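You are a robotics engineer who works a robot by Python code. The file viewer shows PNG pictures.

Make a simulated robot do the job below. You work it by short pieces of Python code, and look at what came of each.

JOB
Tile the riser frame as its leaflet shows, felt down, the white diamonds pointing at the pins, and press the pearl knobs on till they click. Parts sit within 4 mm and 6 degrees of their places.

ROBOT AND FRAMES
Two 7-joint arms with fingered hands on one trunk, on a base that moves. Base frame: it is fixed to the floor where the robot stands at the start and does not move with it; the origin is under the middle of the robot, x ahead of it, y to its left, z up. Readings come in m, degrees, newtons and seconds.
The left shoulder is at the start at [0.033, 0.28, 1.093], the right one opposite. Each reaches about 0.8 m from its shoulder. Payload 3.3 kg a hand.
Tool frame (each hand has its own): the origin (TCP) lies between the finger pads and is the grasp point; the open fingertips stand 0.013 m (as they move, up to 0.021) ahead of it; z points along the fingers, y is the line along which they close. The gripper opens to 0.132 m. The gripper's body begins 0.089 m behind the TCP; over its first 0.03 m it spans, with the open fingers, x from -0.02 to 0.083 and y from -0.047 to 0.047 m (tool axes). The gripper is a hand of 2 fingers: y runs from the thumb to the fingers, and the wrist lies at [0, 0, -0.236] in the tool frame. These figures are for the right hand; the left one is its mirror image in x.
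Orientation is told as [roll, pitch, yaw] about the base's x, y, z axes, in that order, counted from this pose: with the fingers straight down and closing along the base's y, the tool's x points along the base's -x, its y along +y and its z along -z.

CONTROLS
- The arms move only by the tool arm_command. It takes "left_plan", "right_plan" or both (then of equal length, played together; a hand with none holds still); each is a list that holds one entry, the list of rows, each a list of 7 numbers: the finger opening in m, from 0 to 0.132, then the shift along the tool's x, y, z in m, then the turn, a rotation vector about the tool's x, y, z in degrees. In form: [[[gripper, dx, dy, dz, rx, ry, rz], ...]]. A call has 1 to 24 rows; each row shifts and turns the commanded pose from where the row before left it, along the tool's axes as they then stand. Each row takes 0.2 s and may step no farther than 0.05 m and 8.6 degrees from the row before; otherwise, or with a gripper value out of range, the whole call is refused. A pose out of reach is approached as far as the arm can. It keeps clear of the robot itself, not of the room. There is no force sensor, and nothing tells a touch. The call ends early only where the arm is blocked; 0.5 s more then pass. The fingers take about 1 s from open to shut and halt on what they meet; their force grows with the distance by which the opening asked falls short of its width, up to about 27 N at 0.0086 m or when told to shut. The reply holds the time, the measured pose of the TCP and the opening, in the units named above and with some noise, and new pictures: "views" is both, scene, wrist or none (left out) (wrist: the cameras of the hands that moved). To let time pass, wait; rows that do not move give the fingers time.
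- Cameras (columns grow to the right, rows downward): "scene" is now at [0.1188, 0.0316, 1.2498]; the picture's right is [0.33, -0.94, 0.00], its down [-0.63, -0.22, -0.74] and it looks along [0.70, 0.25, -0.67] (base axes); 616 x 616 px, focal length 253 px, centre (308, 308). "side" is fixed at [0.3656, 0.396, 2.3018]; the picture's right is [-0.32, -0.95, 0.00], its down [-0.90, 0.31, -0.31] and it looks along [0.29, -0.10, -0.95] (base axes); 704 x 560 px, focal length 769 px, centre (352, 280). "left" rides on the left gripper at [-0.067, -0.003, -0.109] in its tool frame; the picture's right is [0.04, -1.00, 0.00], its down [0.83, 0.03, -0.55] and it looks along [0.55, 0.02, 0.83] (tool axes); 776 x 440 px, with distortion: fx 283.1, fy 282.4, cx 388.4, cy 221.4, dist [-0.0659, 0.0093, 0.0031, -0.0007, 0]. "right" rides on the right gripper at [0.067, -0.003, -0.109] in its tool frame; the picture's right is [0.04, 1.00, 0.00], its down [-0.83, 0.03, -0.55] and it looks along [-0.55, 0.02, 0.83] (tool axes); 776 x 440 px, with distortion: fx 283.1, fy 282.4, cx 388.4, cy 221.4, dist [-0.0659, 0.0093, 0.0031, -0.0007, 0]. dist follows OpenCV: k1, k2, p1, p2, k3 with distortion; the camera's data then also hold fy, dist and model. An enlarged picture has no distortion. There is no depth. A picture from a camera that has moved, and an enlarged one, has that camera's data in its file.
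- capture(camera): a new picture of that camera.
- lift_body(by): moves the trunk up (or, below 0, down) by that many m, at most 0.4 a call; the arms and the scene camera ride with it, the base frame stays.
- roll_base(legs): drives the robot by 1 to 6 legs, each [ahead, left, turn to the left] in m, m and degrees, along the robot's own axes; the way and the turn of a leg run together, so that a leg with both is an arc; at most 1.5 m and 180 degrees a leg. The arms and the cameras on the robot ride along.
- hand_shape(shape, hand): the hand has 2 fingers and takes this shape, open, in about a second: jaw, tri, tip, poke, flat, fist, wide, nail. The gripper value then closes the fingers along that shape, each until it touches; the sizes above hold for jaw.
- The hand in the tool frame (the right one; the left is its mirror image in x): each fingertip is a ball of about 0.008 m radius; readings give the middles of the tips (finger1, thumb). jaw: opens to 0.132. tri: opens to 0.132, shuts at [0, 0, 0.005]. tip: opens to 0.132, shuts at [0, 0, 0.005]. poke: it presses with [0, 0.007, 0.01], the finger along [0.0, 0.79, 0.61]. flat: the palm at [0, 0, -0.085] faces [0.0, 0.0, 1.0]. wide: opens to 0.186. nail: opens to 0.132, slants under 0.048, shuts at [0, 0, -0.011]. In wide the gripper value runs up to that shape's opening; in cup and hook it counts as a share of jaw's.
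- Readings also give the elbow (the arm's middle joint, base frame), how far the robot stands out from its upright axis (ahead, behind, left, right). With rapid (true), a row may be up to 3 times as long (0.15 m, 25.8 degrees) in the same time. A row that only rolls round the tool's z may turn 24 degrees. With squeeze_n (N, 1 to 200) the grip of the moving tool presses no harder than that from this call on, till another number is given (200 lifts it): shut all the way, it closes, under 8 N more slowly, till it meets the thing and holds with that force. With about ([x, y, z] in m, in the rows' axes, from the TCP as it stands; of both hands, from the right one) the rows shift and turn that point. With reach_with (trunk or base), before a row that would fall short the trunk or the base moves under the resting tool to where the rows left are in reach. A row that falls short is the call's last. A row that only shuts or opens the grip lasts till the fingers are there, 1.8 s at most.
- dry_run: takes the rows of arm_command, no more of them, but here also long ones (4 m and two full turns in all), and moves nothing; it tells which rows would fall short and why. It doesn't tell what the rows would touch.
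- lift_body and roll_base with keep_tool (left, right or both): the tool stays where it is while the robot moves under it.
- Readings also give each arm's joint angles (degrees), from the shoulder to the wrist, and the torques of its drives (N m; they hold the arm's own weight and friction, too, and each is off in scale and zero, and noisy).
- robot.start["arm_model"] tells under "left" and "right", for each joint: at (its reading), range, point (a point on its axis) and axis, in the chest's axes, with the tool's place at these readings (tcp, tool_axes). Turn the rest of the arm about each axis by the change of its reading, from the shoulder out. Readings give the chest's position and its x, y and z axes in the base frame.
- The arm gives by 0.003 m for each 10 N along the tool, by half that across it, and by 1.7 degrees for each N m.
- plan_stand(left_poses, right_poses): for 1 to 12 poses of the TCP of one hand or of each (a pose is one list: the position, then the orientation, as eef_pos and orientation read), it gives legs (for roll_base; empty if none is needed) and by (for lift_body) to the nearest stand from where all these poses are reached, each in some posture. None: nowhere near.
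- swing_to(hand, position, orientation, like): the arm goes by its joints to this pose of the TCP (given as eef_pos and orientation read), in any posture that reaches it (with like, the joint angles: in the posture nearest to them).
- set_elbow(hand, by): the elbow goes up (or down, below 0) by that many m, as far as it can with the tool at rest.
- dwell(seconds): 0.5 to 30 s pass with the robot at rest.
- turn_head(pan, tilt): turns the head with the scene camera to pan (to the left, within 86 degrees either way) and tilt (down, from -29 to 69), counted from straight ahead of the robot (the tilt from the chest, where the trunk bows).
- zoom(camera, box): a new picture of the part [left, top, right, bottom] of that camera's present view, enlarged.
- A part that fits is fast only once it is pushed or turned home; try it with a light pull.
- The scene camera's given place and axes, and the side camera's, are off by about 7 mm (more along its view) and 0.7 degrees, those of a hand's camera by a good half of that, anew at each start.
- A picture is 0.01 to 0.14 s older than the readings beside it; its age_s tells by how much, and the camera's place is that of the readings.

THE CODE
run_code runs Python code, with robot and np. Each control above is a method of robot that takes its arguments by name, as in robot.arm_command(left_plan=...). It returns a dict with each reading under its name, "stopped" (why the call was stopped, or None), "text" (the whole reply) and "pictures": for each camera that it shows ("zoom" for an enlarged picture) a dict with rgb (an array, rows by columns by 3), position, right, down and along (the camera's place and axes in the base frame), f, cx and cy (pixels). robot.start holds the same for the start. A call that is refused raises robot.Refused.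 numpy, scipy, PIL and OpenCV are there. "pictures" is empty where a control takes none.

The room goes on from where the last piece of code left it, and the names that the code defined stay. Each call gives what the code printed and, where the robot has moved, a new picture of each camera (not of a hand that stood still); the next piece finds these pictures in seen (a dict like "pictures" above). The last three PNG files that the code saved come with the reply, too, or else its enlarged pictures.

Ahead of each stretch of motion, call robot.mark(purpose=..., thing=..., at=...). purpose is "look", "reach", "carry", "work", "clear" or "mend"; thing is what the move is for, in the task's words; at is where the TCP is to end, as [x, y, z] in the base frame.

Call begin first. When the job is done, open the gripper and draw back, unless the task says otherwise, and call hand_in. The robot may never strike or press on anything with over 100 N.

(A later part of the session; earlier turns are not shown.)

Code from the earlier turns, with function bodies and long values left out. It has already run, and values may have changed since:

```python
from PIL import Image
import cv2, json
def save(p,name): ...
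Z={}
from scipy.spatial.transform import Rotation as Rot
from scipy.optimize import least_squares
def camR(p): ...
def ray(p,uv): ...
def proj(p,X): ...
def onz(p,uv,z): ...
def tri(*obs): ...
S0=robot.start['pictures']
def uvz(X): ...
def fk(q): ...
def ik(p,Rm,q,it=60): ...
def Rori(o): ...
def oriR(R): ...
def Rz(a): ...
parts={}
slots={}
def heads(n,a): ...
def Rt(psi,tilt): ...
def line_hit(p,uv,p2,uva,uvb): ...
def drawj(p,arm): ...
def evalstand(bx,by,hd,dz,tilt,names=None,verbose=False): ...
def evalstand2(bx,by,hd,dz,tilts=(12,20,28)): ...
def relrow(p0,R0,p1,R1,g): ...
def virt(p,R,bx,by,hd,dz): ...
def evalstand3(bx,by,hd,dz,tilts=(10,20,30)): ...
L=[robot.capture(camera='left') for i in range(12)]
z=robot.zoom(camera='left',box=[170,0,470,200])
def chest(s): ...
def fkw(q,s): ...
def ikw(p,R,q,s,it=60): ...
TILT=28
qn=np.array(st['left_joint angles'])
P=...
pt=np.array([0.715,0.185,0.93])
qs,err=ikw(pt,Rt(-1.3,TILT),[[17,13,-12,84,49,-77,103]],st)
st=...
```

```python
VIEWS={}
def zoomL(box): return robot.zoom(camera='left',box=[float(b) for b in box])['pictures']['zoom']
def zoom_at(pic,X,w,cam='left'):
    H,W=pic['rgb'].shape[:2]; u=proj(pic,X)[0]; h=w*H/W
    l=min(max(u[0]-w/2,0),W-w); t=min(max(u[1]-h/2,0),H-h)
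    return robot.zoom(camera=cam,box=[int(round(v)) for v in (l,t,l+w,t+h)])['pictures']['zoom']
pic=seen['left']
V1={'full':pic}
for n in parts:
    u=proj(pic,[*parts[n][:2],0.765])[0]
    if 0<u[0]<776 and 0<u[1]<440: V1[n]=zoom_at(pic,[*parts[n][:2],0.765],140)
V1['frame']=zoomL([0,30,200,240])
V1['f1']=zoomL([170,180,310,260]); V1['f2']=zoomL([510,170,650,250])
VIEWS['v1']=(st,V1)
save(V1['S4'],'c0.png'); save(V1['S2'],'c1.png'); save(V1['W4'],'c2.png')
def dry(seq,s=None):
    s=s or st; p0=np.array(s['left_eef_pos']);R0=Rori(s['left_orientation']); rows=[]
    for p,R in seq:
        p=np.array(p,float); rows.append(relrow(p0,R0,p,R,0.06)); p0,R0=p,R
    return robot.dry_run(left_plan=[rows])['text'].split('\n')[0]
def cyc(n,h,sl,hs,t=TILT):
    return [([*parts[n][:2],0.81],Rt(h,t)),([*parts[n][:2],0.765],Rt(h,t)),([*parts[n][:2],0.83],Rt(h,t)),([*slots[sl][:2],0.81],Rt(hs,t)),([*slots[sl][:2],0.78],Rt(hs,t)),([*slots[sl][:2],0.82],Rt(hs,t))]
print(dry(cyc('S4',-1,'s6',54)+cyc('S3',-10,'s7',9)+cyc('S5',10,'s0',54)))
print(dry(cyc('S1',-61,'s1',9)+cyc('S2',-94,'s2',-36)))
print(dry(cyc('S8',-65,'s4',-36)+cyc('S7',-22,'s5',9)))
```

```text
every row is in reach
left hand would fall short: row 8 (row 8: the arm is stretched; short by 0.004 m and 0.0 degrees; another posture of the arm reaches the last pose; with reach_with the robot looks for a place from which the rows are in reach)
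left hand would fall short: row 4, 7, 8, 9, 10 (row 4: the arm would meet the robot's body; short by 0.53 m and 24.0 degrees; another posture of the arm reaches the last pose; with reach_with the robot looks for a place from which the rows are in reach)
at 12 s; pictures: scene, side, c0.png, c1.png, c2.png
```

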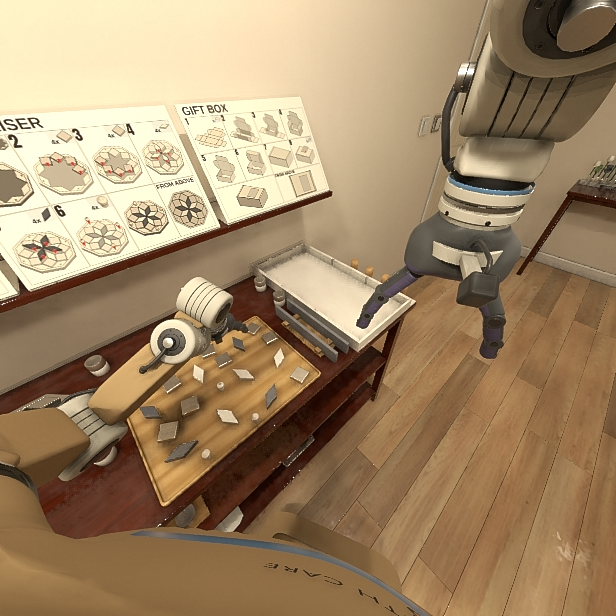

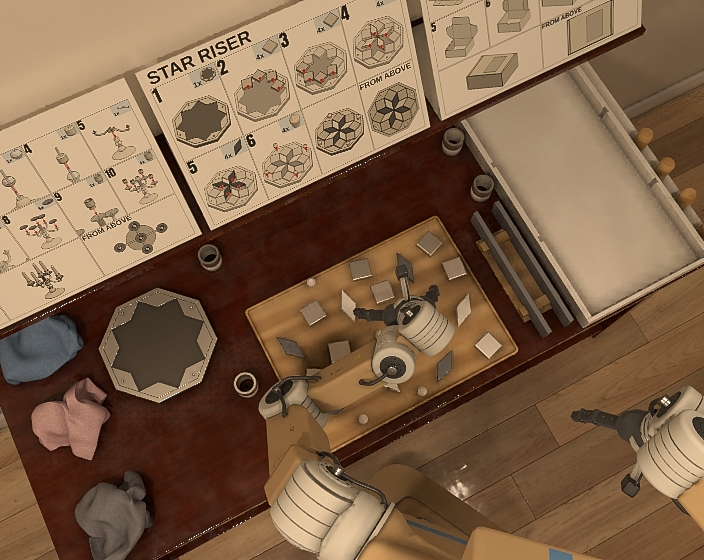

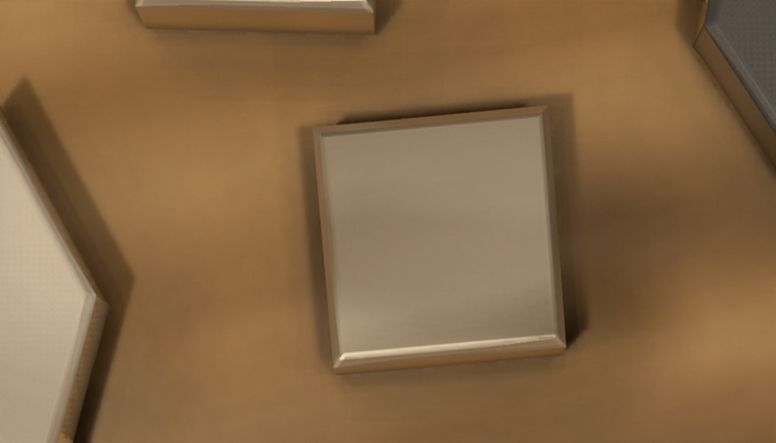

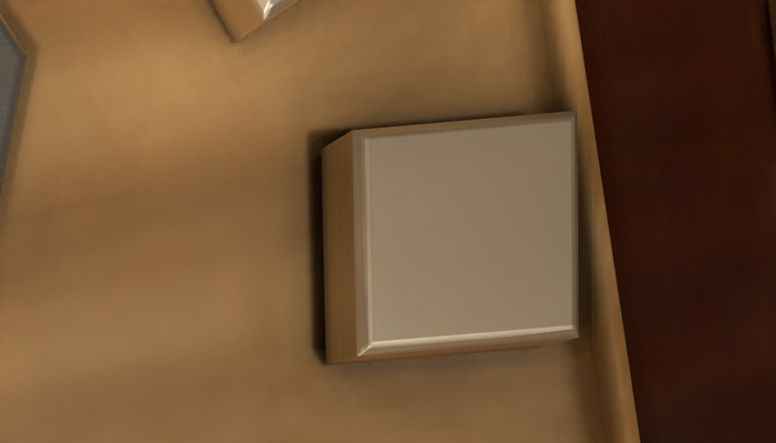

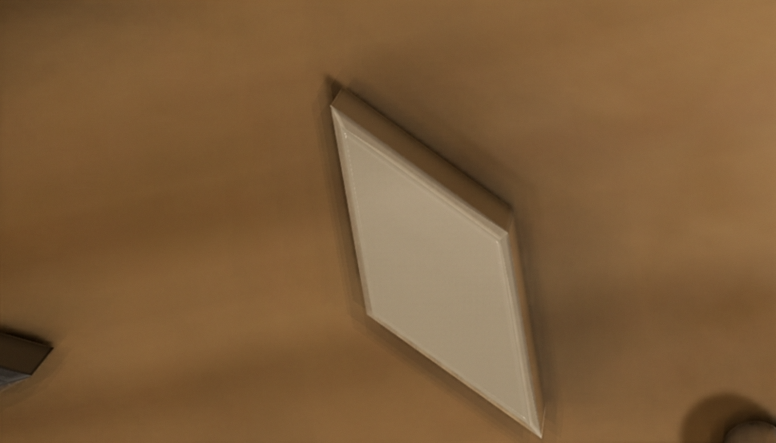

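```python
from scipy.spatial.transform import Slerp
from scipy.interpolate import PchipInterpolator
CMD=dict(p=np.array([0.715,0.185,0.93]),R=Rt(-1.3,TILT),g=0.132)
LOG=[]
def mkrows(way,vmax=0.04,wmax=7.5,ease=True,nmin=1,gfrac=(0,1),corner=0.025):
    """way: list of (p,R,g); a flowing path through them, corners rounded"""
    P=[CMD['p']]+[np.array(w[0],float) for w in way]; RR=[CMD['R']]+[w[1] for w in way]; G=[CMD['g']]+[w[2] for w in way]
    seg=[max(np.linalg.norm(P[i+1]-P[i])/vmax,np.degrees(Rot.from_matrix(RR[i].T@RR[i+1]).magnitude())/wmax,1e-3) for i in range(len(way))]
    s=np.concatenate([[0],np.cumsum(seg)]); sl=Slerp(s,Rot.from_matrix(np.array(RR)))
    pf=PchipInterpolator(s,np.array(P)) if len(way)>1 else (lambda t:np.array([P[0]+(P[1]-P[0])*x/s[-1] for x in t]))
    n=max(nmin,int(np.ceil(s[-1]+(1.2 if ease and s[-1]>1 else 0))))
    while True:
        w=np.ones(n)
        if ease and n>=3: w[0]=0.55; w[-1]=0.4
        if ease and n>=6: w[1]=0.9; w[-2]=0.8
        t=np.minimum(np.cumsum(w)/w.sum()*s[-1],s[-1]); pp=pf(t); rr=sl(t).as_matrix(); gg=np.interp(t,s,G)
        rows=[];p0,R0=CMD['p'],CMD['R']
        for p,R,g in zip(pp,rr,gg): rows.append(relrow(p0,R0,p,R,g)); p0,R0=p,R
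        A=np.array(rows)
        if np.linalg.norm(A[:,1:4],axis=1).max()<0.0495 and np.linalg.norm(A[:,4:],axis=1).max()<8.5: return rows,(P[-1],RR[-1],G[-1])
        n+=1
def play(rows,end,**kw):
    global st
    for i in range(0,len(rows),24):
        r=robot.arm_command(left_plan=[rows[i:i+24]],**kw); st=r
        if r['stopped']: print('STOPPED',r['stopped']); print(r['text']); break
    CMD.update(p=np.array(end[0],float),R=end[1],g=end[2]); 
    dp=np.array(r['left_eef_pos'])-CMD['p']; dr=np.degrees(Rot.from_matrix(Rori(r['left_orientation'])@CMD['R'].T).as_rotvec())
    LOG.append((dict(CMD),{k:v for k,v in r.items() if k!='pictures'}))
    print(f"t={r['t']} rows={len(rows)} pos={r['left_eef_pos']} d(mm)={(dp*1e3).round(1)} dr={dr.round(1)} w={r['left_width']} q={r['left_joint angles']} elbow={r['left_elbow']} chest z={r['chest position'][2]}")
    extra=[l for l in r['text'].split('\n') if 'short' in l or 'block' in l]
    if extra: print(extra)
    return r
def go(way,check=True,squeeze=None,**kw):
    rows,end=mkrows(way,**kw)
    if check:
        t=robot.dry_run(left_plan=[rows[:24]])['text'].split('\n')[0]
        if 'every row' not in t: raise RuntimeError(t)
    return play(rows,end,**({'squeeze_n':squeeze} if squeeze else {}))
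r=go([([0.7886,0.1856,0.82],Rt(-1.3,TILT),0.056)],nmin=5); print(r['left_fingertips'])
pic=robot.capture(camera='left')['pictures']['left']
V2={'full':pic}
for n in parts:
    u=proj(pic,[*parts[n][:2],0.765])[0]
    if 0<u[0]<776 and 0<u[1]<440: V2[n]=zoom_at(pic,[*parts[n][:2],0.765],200)
V2['f']=zoomL([290,150,520,280])
VIEWS['v2']=(st,V2); save(V2['f'],'c0.png')
```

```text
t=14.1 rows=5 pos=[0.7884, 0.1875, 0.8197] d(mm)=[-0.2  1.9 -0.3] dr=[ 0.2  0.2 -0. ] w=0.0543 q=[14.4, 22.1, -12.6, 91.9, 15.7, -87.6, 136.8] elbow=[0.5384, 0.419, 1.0004] chest z=1.2578
[[0.0, 0.0349, 0.0048], [0.0005, -0.0365, 0.0056]]
at 14 s; pictures: scene, left, side, c0.png
```

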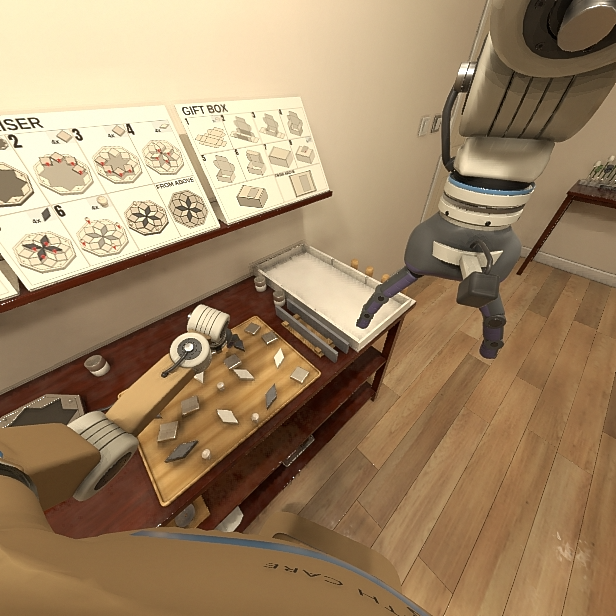

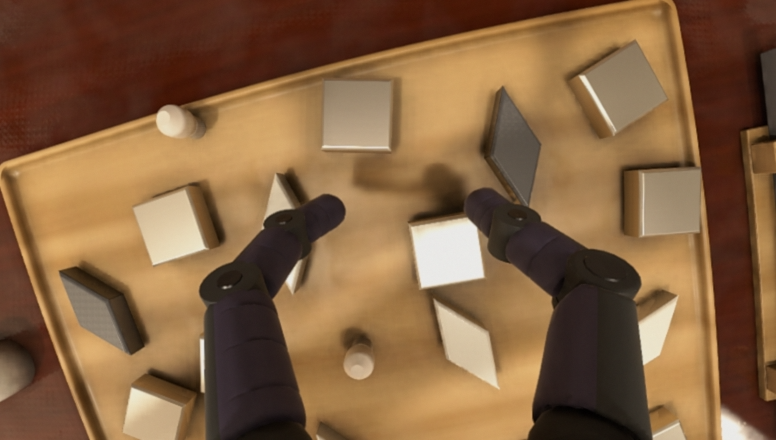

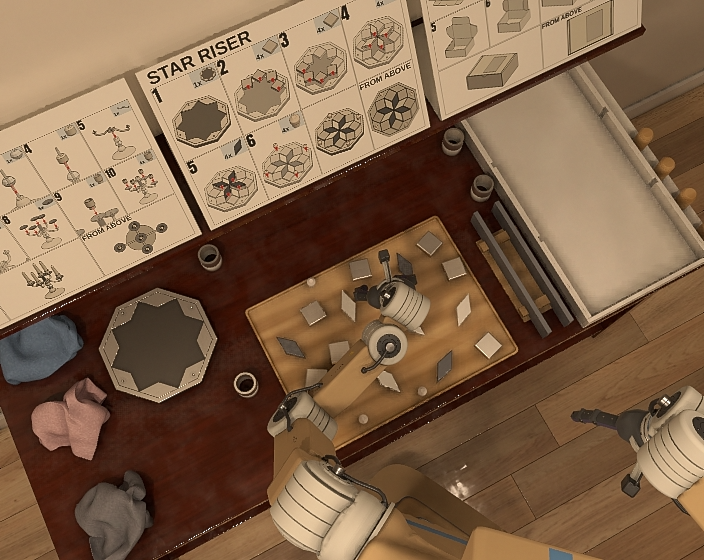

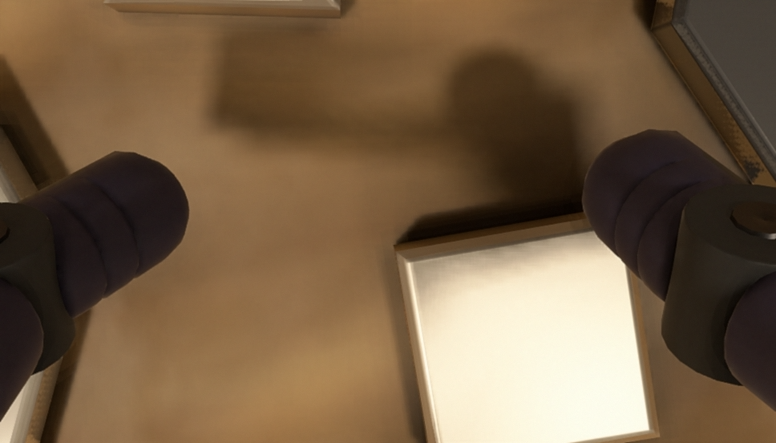

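```python
p1=V1['full'];p2=V2['full']
for n,a_,b_ in [('S1',(531,53),(625,86)),('S2',(562,124),(672,201)),('S3',(366,70),(357,113)),('S4',(399,132),(447,252)),('S5',(245,141),(168,226)),('W2a',(415,186),(433,298)),('W2b',(456,246),(499,388)),('D1a',(456,54),(503,87)),('W1a',(315,107),(276,173)),('K2',(365,226),(358,364))]:
    X,e=tri((p1,a_),(p2,b_)); print(n,X,e,np.array(parts[n[:2]][:2]))
def mosaic(ims,cols=2):
    h=max(i.shape[0] for i in ims); w=max(i.shape[1] for i in ims); rows=(len(ims)+cols-1)//cols
    M=np.zeros((rows*h,cols*w,3),np.uint8)
    for k,i in enumerate(ims): M[(k//cols)*h:(k//cols)*h+i.shape[0],(k%cols)*w:(k%cols)*w+i.shape[1]]=i
    return M
Image.fromarray(mosaic([V2[k]['rgb'] for k in ('S1','S2','S3','S5')])).save('c0.png')
Image.fromarray(mosaic([V2[k]['rgb'] for k in ('D1','D2','W2','K1')])).save('c1.png')
z=zoomL([620,150,750,250]); save(z,'c2.png')
```

```text
S1 [0.8499 0.0485 0.7858] [0.0002, 0.0002] [0.8571 0.0545]
S2 [0.7824 0.0224 0.7885] [0.0007, 0.0007] [0.7886 0.0252]
S3 [0.8428 0.2031 0.7819] [0.0006, 0.0006] [0.8506 0.2133]
S4 [0.7711 0.1717 0.8466] [0.0061, 0.0061] [0.7886 0.1856]
S5 [0.7844 0.3261 0.7817] [0.0005, 0.0005] [0.7908 0.3363]
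W2a [0.7306 0.1635 0.7809] [0.0003, 0.0003] [0.7044 0.1545]
W2b [0.6708 0.1258 0.785 ] [0.0008, 0.0008] [0.7044 0.1545]
D1a [0.8525 0.1185 0.7829] [0.0001, 0.0001] [0.823  0.1217]
W1a [0.8122 0.2548 0.7788] [0.0008, 0.0008] [0.7821 0.2625]
K2 [0.6953 0.2119 0.7903] [0.0009, 0.0009] [0.7004 0.2232]
at 14 s; pictures: c0.png, c1.png, c2.png
```

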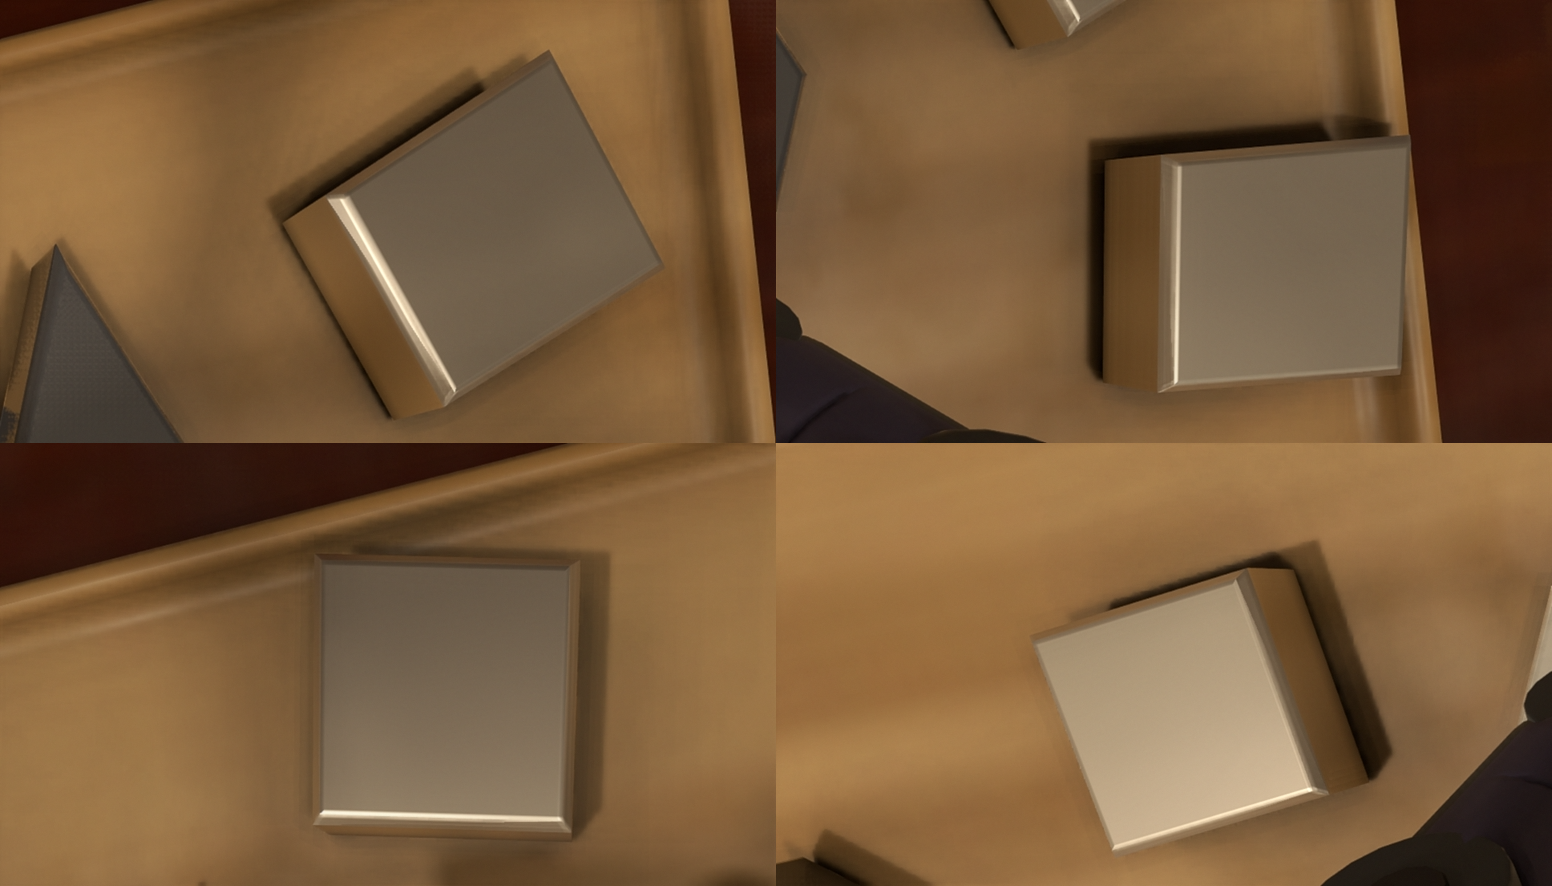

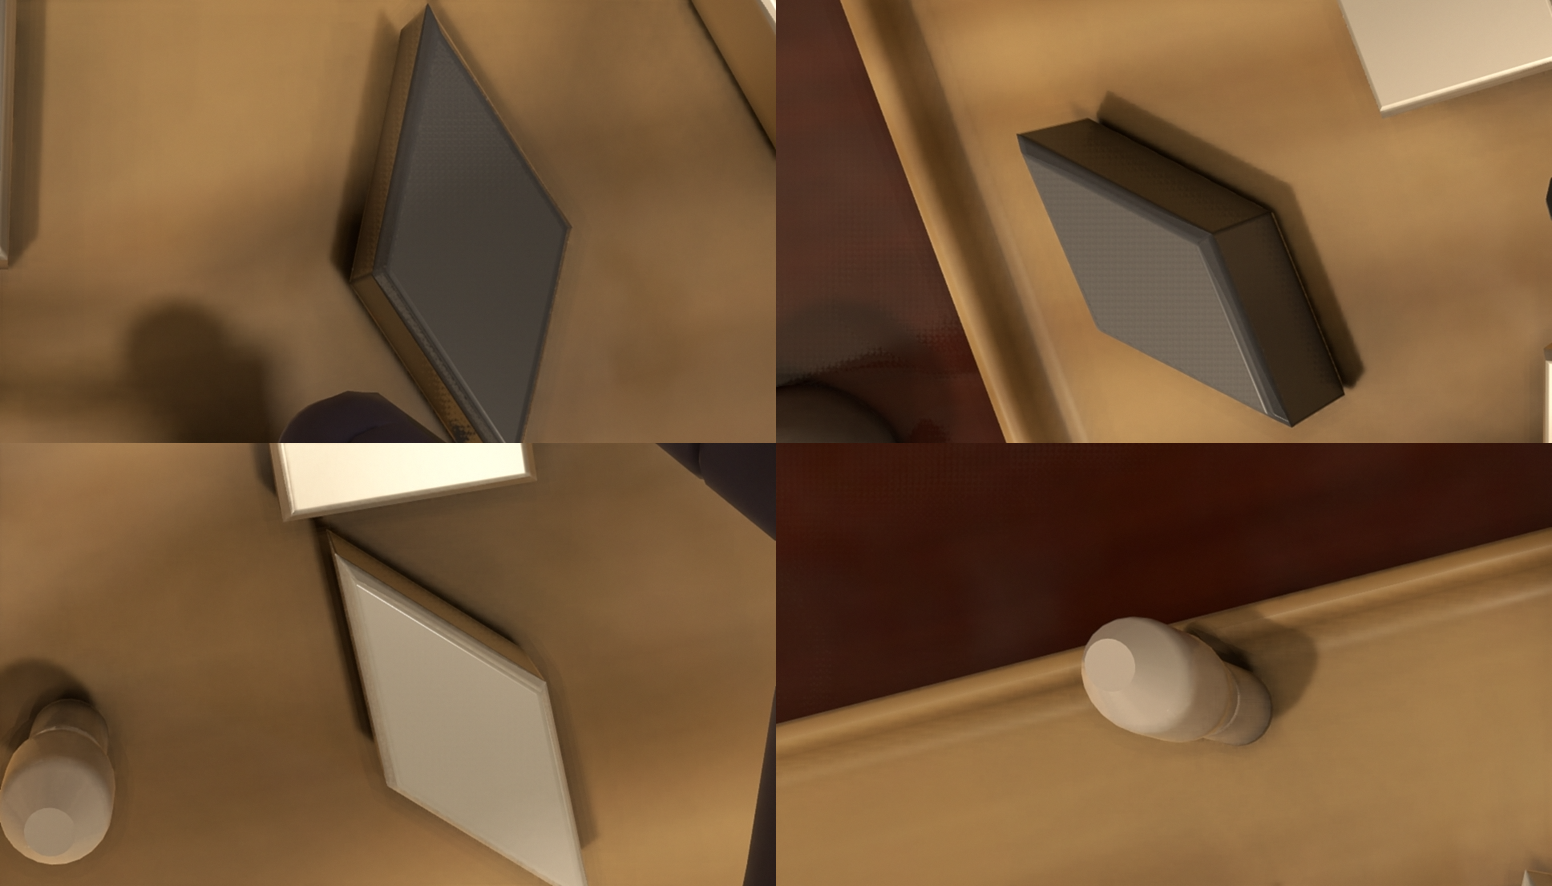

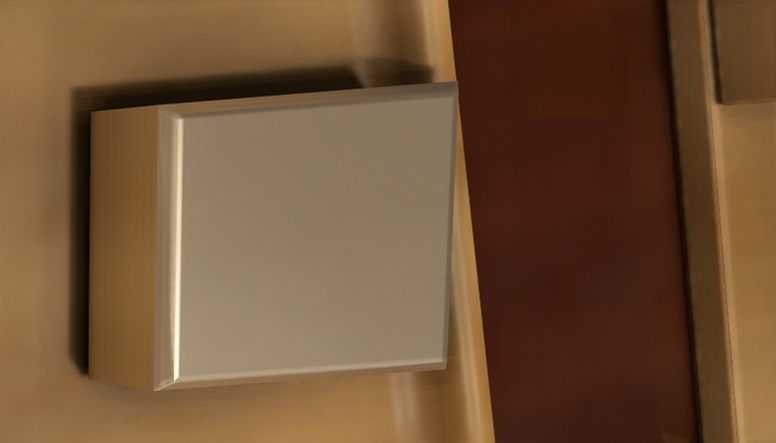

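```python
from scipy.ndimage import map_coordinates, gaussian_filter
DIM=dict(s=0.040,d=0.040,t=0.014,b=0.002,bz=0.002)
def outline(kind,inset=0,D=None):
    D=D or DIM
    if kind=='S':
        h=D['s']/2-inset; return np.array([[h,h],[-h,h],[-h,-h],[h,-h]])
    a=D['d']-2*inset/np.sin(np.pi/4); L=a*np.cos(np.pi/8); W=a*np.sin(np.pi/8)
    return np.array([[L,0],[0,W],[-L,0],[0,-W]])
def tverts(kind,p,R,D=None):
    """origin: middle of the top face. rows 0-3 top, 4-7 shoulder, 8-11 bottom"""
    D=D or DIM; o=outline(kind,0,D); i=outline(kind,D['b'],D)
    X=np.vstack([np.c_[i,np.zeros(4)],np.c_[o,-D['bz']*np.ones(4)],np.c_[o,-D['t']*np.ones(4)]])
    return X@R.T+p
def tedges(X,cam):
    E=[]; vis=[]
    for k in range(4):
        j=(k+1)%4
        n=np.cross(X[8+j]-X[8+k],X[4+k]-X[8+k]); n/=np.linalg.norm(n); v=cam-X[8+k]; v/=np.linalg.norm(v)
        nb=np.cross(X[4+j]-X[4+k],X[k]-X[4+k]); nb/=np.linalg.norm(nb)
        vis.append(n@v>0.04); E.append((k,j,'t'))
        if nb@v>0.12: E.append((4+k,4+j,'s'))
        if vis[-1]: E.append((8+k,8+j,'b'))
    for k in range(4):
        if vis[k] or vis[k-1]: E.append((4+k,8+k,'v'))
    return E
def grad(p,sig=1.0):
    key='_g%.1f'%sig
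    if key not in p:
        im=np.log(p['rgb'].astype(np.float32)+25)
        p[key]=np.stack([gaussian_filter(im,(sig,sig,0),order=(0,1,0)),gaussian_filter(im,(sig,sig,0),order=(1,0,0))],-1).astype(np.float32)
    return p[key]
def samp(G,uv):
    sh=uv.shape[:-1]; m=uv.reshape(-1,1,2).astype(np.float32)-0.5
    out=[]
    for i in range(0,len(m),30000):
        mm=m[i:i+30000]
        out.append(np.stack([cv2.remap(np.ascontiguousarray(G[...,k]),mm,None,cv2.INTER_LINEAR,borderValue=0) for k in (0,1)],-1))
    return np.concatenate(out).reshape(*sh,3,2)
def profile(p,A,Bp,w,nseg,sig=1.0,m=8):
    """edge response across the image line A-B: (nseg, offsets)"""
    d=Bp-A; L=np.linalg.norm(d); d=d/L; n=np.array([-d[1],d[0]])
    t=0.06+0.88*(np.arange(nseg*m)+0.5)/(nseg*m); offs=np.arange(-w,w+0.01,0.5)
    uv=A+t[:,None,None]*L*d+offs[None,:,None]*n
    g=samp(grad(p,sig),uv)@n
    g=g.reshape(nseg,m,len(offs),3).mean(1)
    return np.linalg.norm(g,axis=-1),offs,A+t.reshape(nseg,m).mean(1)[:,None]*L*d,n
def withpose(p,dx):
    """picture with its camera corrected by dx=(shift, rotvec) in the camera's axes"""
    q=dict(p); R=camR(p); q['position']=np.array(p['position'])+R@dx[:3]; R=R@Rot.from_rotvec(dx[3:]).as_matrix()
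    q['right'],q['down'],q['along']=R.T; return q
def measure(p,X,E,w=4,thr=0.004,mask=None):
    uv=proj(p,X); out=[]; H,W=p['rgb'].shape[:2]
    for a,b,ty in E:
        L=np.linalg.norm(uv[a]-uv[b])
        if L<18: continue
        ns=int(np.clip(L/35,1,6)); r,offs,C,n=profile(p,uv[a],uv[b],w+1,ns)
        for k in range(ns):
            c=C[k]
            if not(6<c[0]<W-6 and 6<c[1]<H-6): continue
            if mask is not None and mask[int(c[1]),int(c[0])]: continue
            y=r[k]; pk=[i for i in range(1,len(y)-1) if y[i]>=y[i-1] and y[i]>y[i+1] and y[i]>thr]
            if not pk: continue
            i=max(pk,key=lambda i:np.sqrt(y[i])*np.exp(-0.5*(offs[i]/(0.6*w))**2))
            o=offs[i]+0.25*(y[i-1]-y[i+1])/(y[i-1]-2*y[i]+y[i+1])
            out.append((a,b,*(c+o*n),min(1,np.sqrt(y[i]/0.03))))
    return np.array(out).reshape(-1,5)
def resid(p,X,M):
    uv=proj(p,X); a=uv[M[:,0].astype(int)]; d=uv[M[:,1].astype(int)]-a; d/=np.linalg.norm(d,axis=1)[:,None]
    e=M[:,2:4]-a; return (d[:,0]*e[:,1]-d[:,1]*e[:,0])*M[:,4]
def score(p,Xs,E,sig=1.5):
    """Xs: (n,verts,3) candidate models"""
    n=len(Xs); uv=proj(p,Xs.reshape(-1,3)).reshape(n,-1,2); G=grad(p,sig); S=np.zeros(n); t=np.linspace(0.08,0.92,12)
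    for a,b,ty in E:
        d=uv[:,b]-uv[:,a]; L=np.linalg.norm(d,axis=1); nn=np.stack([-d[:,1],d[:,0]],1)/L[:,None]
        g=np.einsum('nmck,nk->nmc',samp(G,uv[:,a,None]+t[None,:,None]*d[:,None]),nn).reshape(n,3,4,3).mean(2)
        S+=np.sqrt(np.minimum(np.linalg.norm(g,axis=-1),0.06)).mean(1)*(0.4 if ty=='v' else 1)
    return S
def coarse(p,kind,x,y,z,a,rng=0.008,arng=4,step=0.001):
    best=np.array([x,y,a],float)
    for rg,sp,ar,ast,sig in ((rng,step,arng,2,3.0),(0.0015,0.0003,2,0.5,1.5)):
        g=np.arange(-rg,rg+1e-9,sp); C=np.array([[i,j,k] for k in np.arange(-ar,ar+1e-9,ast) for i in g for j in g])+best
        base={k:tverts(kind,np.zeros(3),Rz(k)) for k in set(C[:,2])}
        Xs=np.array([base[c[2]]+[c[0],c[1],z] for c in C])
        E=tedges(tverts(kind,np.array([best[0],best[1],z]),Rz(best[2])),np.array(p['position']))
        best=C[np.argmax(score(p,Xs,E,sig))]
    return best
def overlay(p,items,M=None):
    im=p['rgb'].copy()
    for X,E in items:
        uv=proj(p,X)
        for a,b,ty in E:
            for t in np.linspace(0,1,max(2,int(np.linalg.norm(uv[a]-uv[b])/7))):
                c=uv[a]*(1-t)+uv[b]*t-0.5
                if abs(c).max()<3000: cv2.circle(im,(int(c[0]*16),int(c[1]*16)),12,dict(t=(0,255,0),s=(255,0,0)).get(ty,(0,200,255)),-1,cv2.LINE_AA,4)
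    return im
kind=lambda n:'S' if n[0] in 'Ss' else 'D'
init={}; ims=[]
for vn,VV,zz in (('v1',V1,0.783),('v2',V2,0.783)):
    for n in VV:
        if n[0] not in 'SWD' or (vn=='v2' and n not in('S1','S2','S3','S5','D1','D2','W2','S4')) or (vn=='v1' and n in ('S7','S8','D3')): continue
        x,y,a=parts[n]; x-=0.007; y-=0.003+0.02*max(0,y-0.0)
        if vn=='v2' and n=='S4': x,y=onz(p2,(447,252),zz)[:2]; a=2
        init[vn,n]=coarse(VV[n],kind(n),x,y,zz,a); print(vn,n,init[vn,n],(init[vn,n]-parts[n]).round(4))
        X=tverts(kind(n),np.array([*init[vn,n][:2],zz]),Rz(init[vn,n][2]))
        if vn=='v2': ims.append(overlay(VV[n],[(X,tedges(X,VV[n]['position']))]))
Image.fromarray(mosaic(ims[:4])).save('c0.png'); Image.fromarray(mosaic(ims[4:])).save('c1.png')
```

```text
v1 S1 [ 0.8527  0.0468 30.0581] [-0.0044 -0.0077  1.5   ]
v1 S2 [0.7833 0.0176 1.3312] [-0.0053 -0.0076  5.5   ]
v1 S3 [ 0.8426  0.204  -5.0456] [-0.008  -0.0093  5.    ]
v1 S4 [0.7841 0.1771 1.7161] [-0.0045 -0.0085  3.    ]
v1 S5 [ 0.7841  0.326  13.05  ] [-0.0067 -0.0103  3.5   ]
v1 S6 [ 0.6884  0.2991 -7.9903] [-0.0077 -0.0098  3.5   ]
v1 W1 [0.7754 0.253  2.6485] [-0.0067 -0.0096  0.5   ]
v1 W2 [ 0.6994  0.1448 32.2685] [-0.005  -0.0097 -0.5   ]
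v1 W3 [  0.6897   0.0355 -36.0543] [-0.007  -0.0044  2.5   ]
v1 W4 [ 0.6064  0.2288 28.1584] [-0.005  -0.0104  0.5   ]
v1 D1 [0.8173 0.1135 9.1483] [-0.0057 -0.0081  1.5   ]
v1 D2 [ 0.7299  0.3916 35.9108] [-0.0067 -0.0103  1.    ]
v1 D4 [  0.5955   0.1095 -44.347 ] [-0.0034 -0.0097  1.    ]
v2 S1 [ 0.8508  0.046  29.5581] [-0.0063 -0.0085  1.    ]
v2 S2 [0.7822 0.0157 0.3312] [-0.0064 -0.0095  4.5   ]
v2 S3 [ 0.8426  0.202  -5.0456] [-0.008  -0.0113  5.    ]
v2 S4 [0.7593 0.1546 5.    ] [-0.0292 -0.0309  6.2839]
v2 S5 [ 0.7825  0.3247 13.55  ] [-0.0083 -0.0116  4.    ]
v2 W2 [ 0.6989  0.1434 32.2685] [-0.0055 -0.0111 -0.5   ]
v2 D1 [0.8163 0.1119 9.6483] [-0.0067 -0.0097  2.    ]
v2 D2 [ 0.7286  0.3899 34.9108] [-0.008 -0.012  0.   ]
at 14 s; pictures: c0.png, c1.png
```

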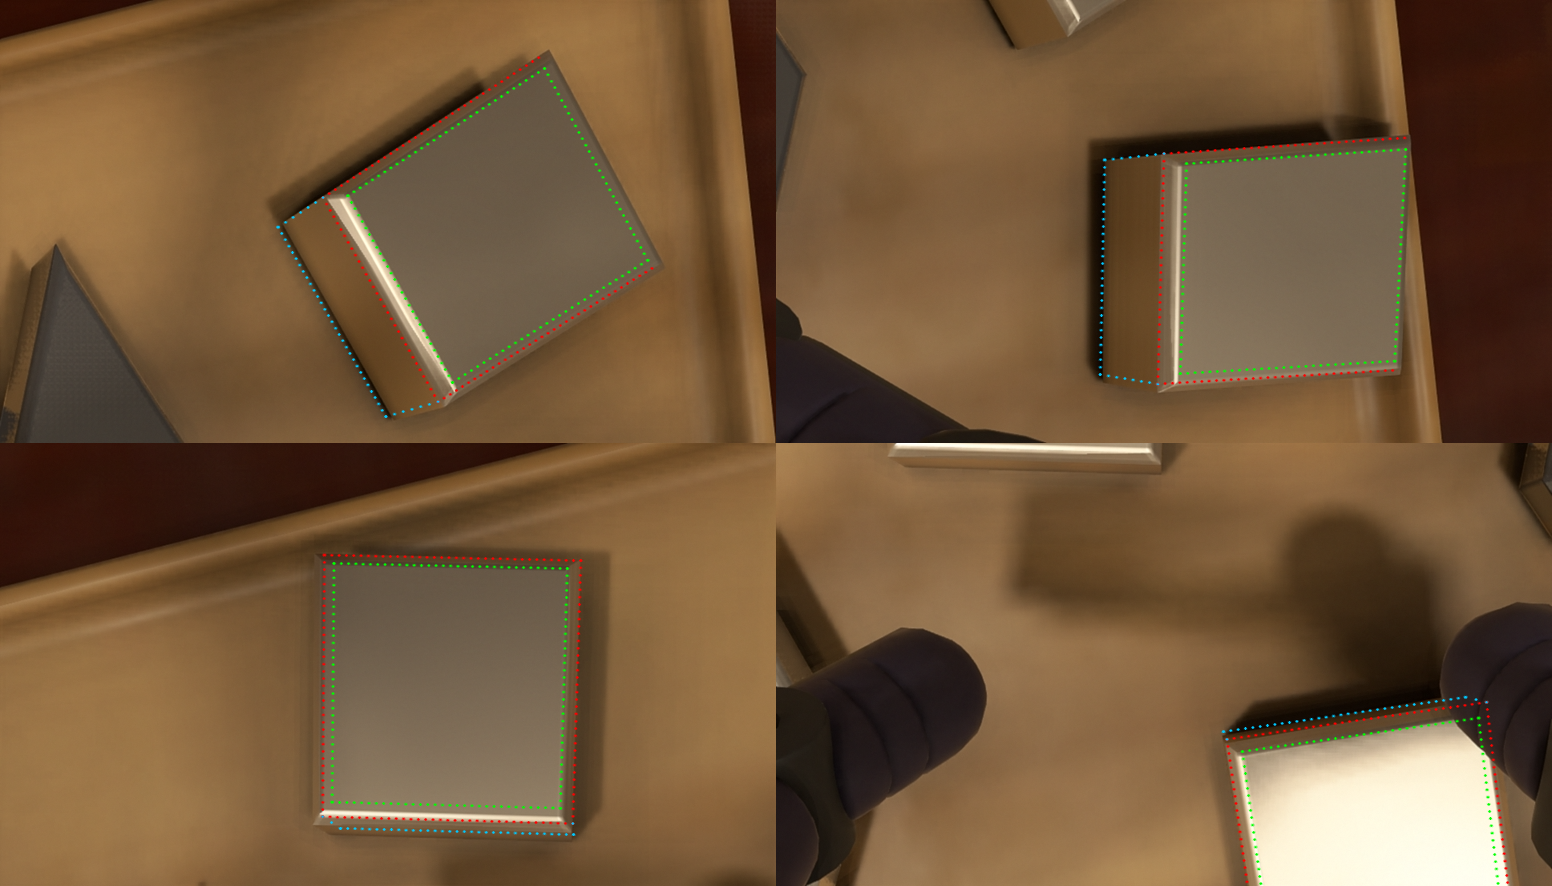

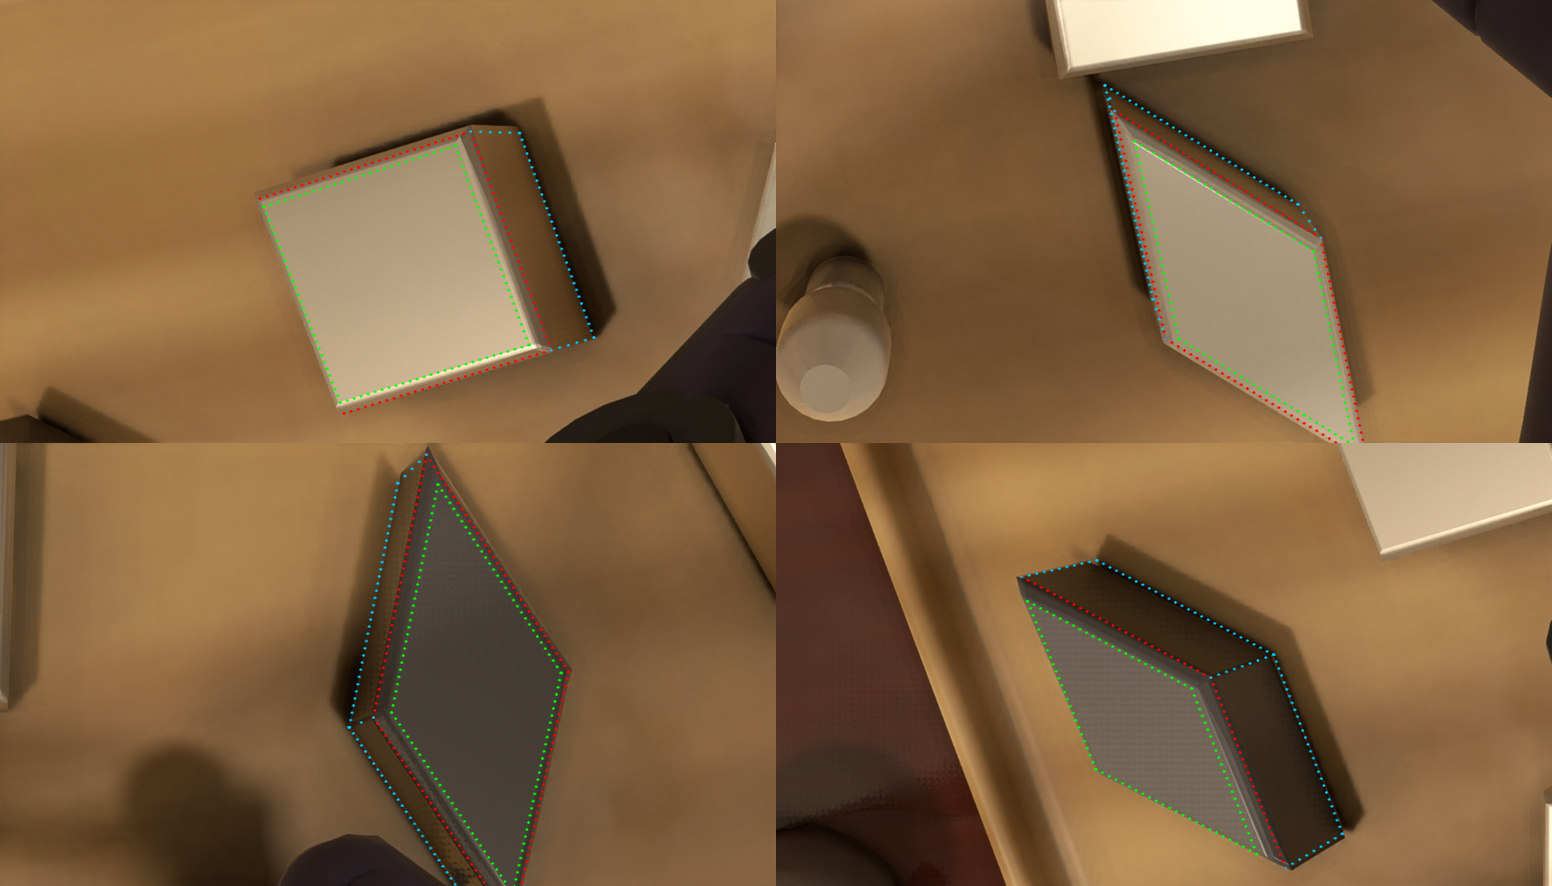

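```python
def toolpose(s): return np.array(s['left_eef_pos']),Rori(s['left_orientation'])
for s_,p_ in (VIEWS['v1'][0],V1['full']),(VIEWS['v2'][0],V2['full']),(robot.start,S0['left']):
    p,R=toolpose(s_); print(R.T@(p_['position']-p),np.degrees(Rot.from_matrix(R.T@camR(p_)).as_rotvec()))
Ms=[(toolpose(s_)[1].T@(p_['position']-toolpose(s_)[0]),toolpose(s_)[1].T@camR(p_)) for s_,p_ in ((VIEWS['v1'][0],V1['full']),(VIEWS['v2'][0],V2['full']),(robot.start,S0['left']))]
MP0=np.mean([m[0] for m in Ms],0); MR0=Rot.from_matrix([m[1] for m in Ms]).mean().as_matrix()
def ballfit(p,c,r,a0,a1):
    c=np.array(c,float); G=grad(p,1.0)
    for w in (12,5,3):
        an=np.radians(np.linspace(a0,a1,40)); n=np.c_[np.cos(an),np.sin(an)]; offs=np.arange(-w,w+.01,0.5)
        g=np.einsum('nmck,nk->nm',samp(G,c+(r+offs)[None,:,None]*n[:,None]),n)
        pts=c+(r+offs[g.argmax(1)])[:,None]*n
        s=least_squares(lambda x:np.linalg.norm(pts-x[:2],axis=1)-x[2],[*c,r],loss='soft_l1'); c,r=s.x[:2],s.x[2]
    return c,r,pts,np.std(s.fun)
ims=[];BALL=[]
for vn,key,fi,c,r_,a0,a1 in (('v2','f',0,(133,208),56,-115,55),('v2','f',1,(641,187),58,130,300),('v1','f1',0,None,80,-150,10),('v1','f2',1,None,80,170,330)):
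    s_,VV=VIEWS[vn]; p_=VV[key]; tp,R=toolpose(s_); X=tp+R@np.array(s_['left_fingertips'][fi]); u=proj(p_,X)[0]
    if c is None:
        c=proj(p_,np.add(*ray(VV['full'],(245,216) if fi==0 else (565,204))))[0]; r_=95
    c,r_,pts,sd=ballfit(p_,c,r_,a0,a1); print(vn,fi,u,c,r_,sd,'r mm',r_/p_['f']*((X-p_['position'])@p_['along'])*1e3)
    BALL.append((vn,key,fi,pts)); im=p_['rgb'].copy(); im=np.clip(im*1.6,0,255).astype(np.uint8)
    for q in pts: cv2.circle(im,(int(q[0]),int(q[1])),1,(0,255,0),-1)
    cv2.circle(im,(int(c[0]),int(c[1])),2,(0,255,0),-1); cv2.circle(im,(int(u[0]),int(u[1])),2,(255,0,0),-1); ims.append(im)
Image.fromarray(mosaic(ims)).save('c0.png')
```

```text
[-0.0666 -0.0016 -0.1083] [-26.7333  25.5745 -84.8885]
[-0.0655 -0.0036 -0.1097] [-26.6428  25.4661 -84.9888]
[-0.0664 -0.0033 -0.1078] [-26.5779  25.6469 -85.0415]
v2 0 [ 78.1707 193.1673] [127.536  212.6247] 60.048982172974284 0.9391659891124753 r mm 8.47990666642986
v2 1 [584.9046 175.907 ] [653.0606 197.3407] 67.6730221045127 1.1230779860620035 r mm 9.503532288179986
v1 0 [378.6346 179.0613] [415.0242 216.0236] 110.22703013556907 1.7125416996436507 r mm 9.922545047424006
v1 1 [224.0717 179.5523] [303.9717 215.4198] 117.26662364244116 2.0707928861378995 r mm 10.719143462146643
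at 14 s; pictures: c0.png
```

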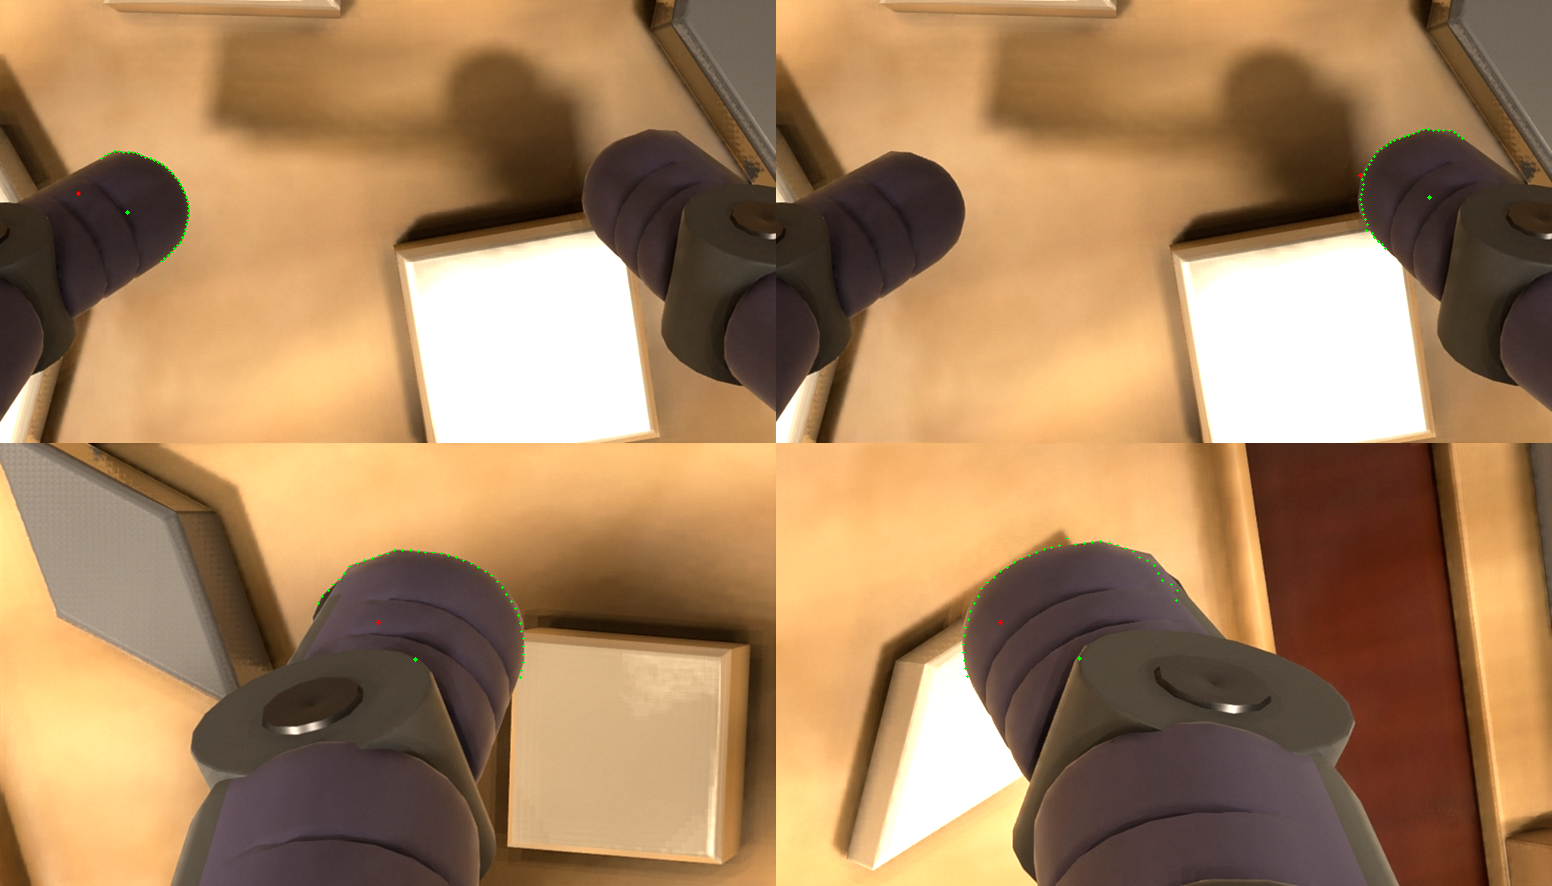

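```python
DIM.update(s=0.0408,d=0.0403,t=0.0138,b=0.0018,bz=0.0018)
def avgpose(s,pic):
    p1,R1=toolpose(s); R2=camR(pic)@MR0.T; p2=np.array(pic['position'])-R2@MP0
    return (p1+p2)/2,Rot.from_matrix([R1,R2]).mean().as_matrix()
MP0=np.array([-0.0667,-0.003,-0.1088])
def setcam(p,pos,R):
    q=dict(p); q['position']=pos; q['right'],q['down'],q['along']=R.T
    for s in (1.0,1.5,3.0):
        k='_g%.1f'%s
        if k in p: q[k]=p[k]
    return q
for s_,VV in VIEWS.values():
    for k in VV: grad(VV[k])
# observations: (view, picture, tile)
V2['S4']=zoom_at(V2['full'],[0.7593,0.1546,0.783],200)
s0_={'left_eef_pos':[0.5666,0.2062,1.1612],'left_orientation':[-0.1,0.2,-53.0]}
WV={'v0':avgpose(s0_,Z['L0t']),'v1':avgpose(VIEWS['v1'][0],V1['full']),'v2':avgpose(VIEWS['v2'][0],V2['full'])}
OBS=[]
for (vn,n),x in init.items(): OBS.append([vn,VIEWS[vn][1][n],'S4b' if (vn,n)==('v2','S4') else n,x,0.783])
for n in ('S5','S6','S7','W1','W4','D2','D3','D4'): OBS.append(['v0',Z['L0t'],n,None,0.783])
for k,ns in (('s0',['S5','W1','D2']),('s1',['S6','S7','D3','W4']),('s2',['S1','S2','S3','S4','D1','W2','W3'])):
    for n in ns: OBS.append(['side',Z[k],n,None,0.765])
for k,ns in (('c0',['S5','S6','S7','D2','D3']),('c1',['S3','S4','W1','W2']),('c2',['D1','S1'])):
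    for n in ns: OBS.append(['scene',Z[k],n,None,0.783])
for n in ('S8','D4','W3','W2','S2','S1','D1','S4'): OBS.append(['right',Z['tr'],n,None,0.77])
def fit3(p,k,x,z,ws=(5,4,3),mask=None):
    x=np.array(x,float)
    for w in ws:
        X=tverts(k,np.array([x[0],x[1],z]),Rz(x[2])); M=measure(p,X,tedges(X,p['position']),w,mask=mask)
        if len(M)<6: break
        x=least_squares(lambda x:resid(p,tverts(k,np.array([x[0],x[1],z]),Rz(x[2])),M),x,x_scale=[1e-3,1e-3,1],loss='cauchy',f_scale=1.0).x
    return x,M
ims={}
for o in OBS:
    vn,p,n,x,zz=o; grad(p)
    b=np.array(parts[n[:2]],float)+([0,0,3] if n[0]=='S' else [0,0,0])
    if x is None: x=coarse(p,kind(n),b[0],b[1],zz,b[2],rng=dict(side=0.003,v0=0.012).get(vn,0.02),arng=2,step=0.001 if vn=='side' else 0.0015)
    else: x=coarse(p,kind(n),x[0],x[1],zz,x[2],rng=0.002,arng=2)
    x,M=fit3(p,kind(n),x,zz); o[3]=x; o.append(M)
    if vn not in('v1','v2'): print(vn,n,(x-b).round(4),len(M))
```

```text
v0 S5 [-0.0122 -0.0107  2.0194] 9
v0 S6 [ -0.012   -0.0113 -12.2416] 10
v0 S7 [-0.0132 -0.0129 11.4049] 8
v0 W1 [-0.0126 -0.0101  0.7354] 10
v0 W4 [-0.0108 -0.0108  0.0691] 10
v0 D2 [-0.014  -0.0114  2.2313] 9
v0 D3 [-0.0124 -0.0103 -1.1667] 10
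v0 D4 [-0.0097 -0.0103  2.5546] 11
side S5 [ 0.0004  0.0002 -0.1266] 20
side W1 [-0.0004  0.0003  0.2764] 14
side D2 [-0.0001  0.0012  1.0673] 20
side S6 [-0.001   0.0018 -0.557 ] 18
side S7 [-0.0005 -0.0007 -3.6994] 20
side D3 [-0.0004 -0.0003 -2.6627] 20
side W4 [-0.0009 -0.0007 -0.9363] 18
side S1 [ 0.0007  0.0002 -2.4028] 20
side S2 [-0.0004  0.0004  2.079 ] 20
side S3 [-0.0008  0.0001  1.5204] 20
side S4 [-0.0003  0.0004 -0.6573] 19
side D1 [-0.0001 -0.0002  1.3144] 18
side W2 [ 0.0004 -0.0003 -0.4067] 20
side W3 [ 0.001  -0.0008  1.2911] 15
scene S5 [ 0.0009 -0.0074  0.3921] 18
scene S6 [ 0.0011 -0.0069  0.8964] 21
scene S7 [ 0.0008 -0.009  -2.6703] 21
scene D2 [-0.0002 -0.0082  0.8318] 17
scene D3 [ 0.001  -0.0094 -0.1778] 25
scene S3 [ 0.0022 -0.0056  2.5649] 18
scene S4 [ 0.0026 -0.0064 -0.7093] 23
scene W1 [ 0.0024 -0.0063  0.7371] 15
scene W2 [ 0.0035 -0.0066  0.0875] 17
scene D1 [ 0.0057 -0.0052  1.5587] 19
scene S1 [ 0.0061 -0.0047 -1.729 ] 21
right S8 [ 0.0051 -0.0028 24.8229] 10
right D4 [ 0.0032  0.0005 -0.1766] 8
right W3 [ 0.0056 -0.0004 -0.3853] 8
right W2 [0.0063 0.002  1.7799] 8
right S2 [ 0.0109 -0.0003 -1.796 ] 9
right S1 [  0.0062  -0.0015 -26.7413] 7
right D1 [ 0.0096  0.002  -0.7822] 9
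right S4 [ 0.009   0.0038 18.1906] 7
at 14 s; pictures: 112_zoom.png
```

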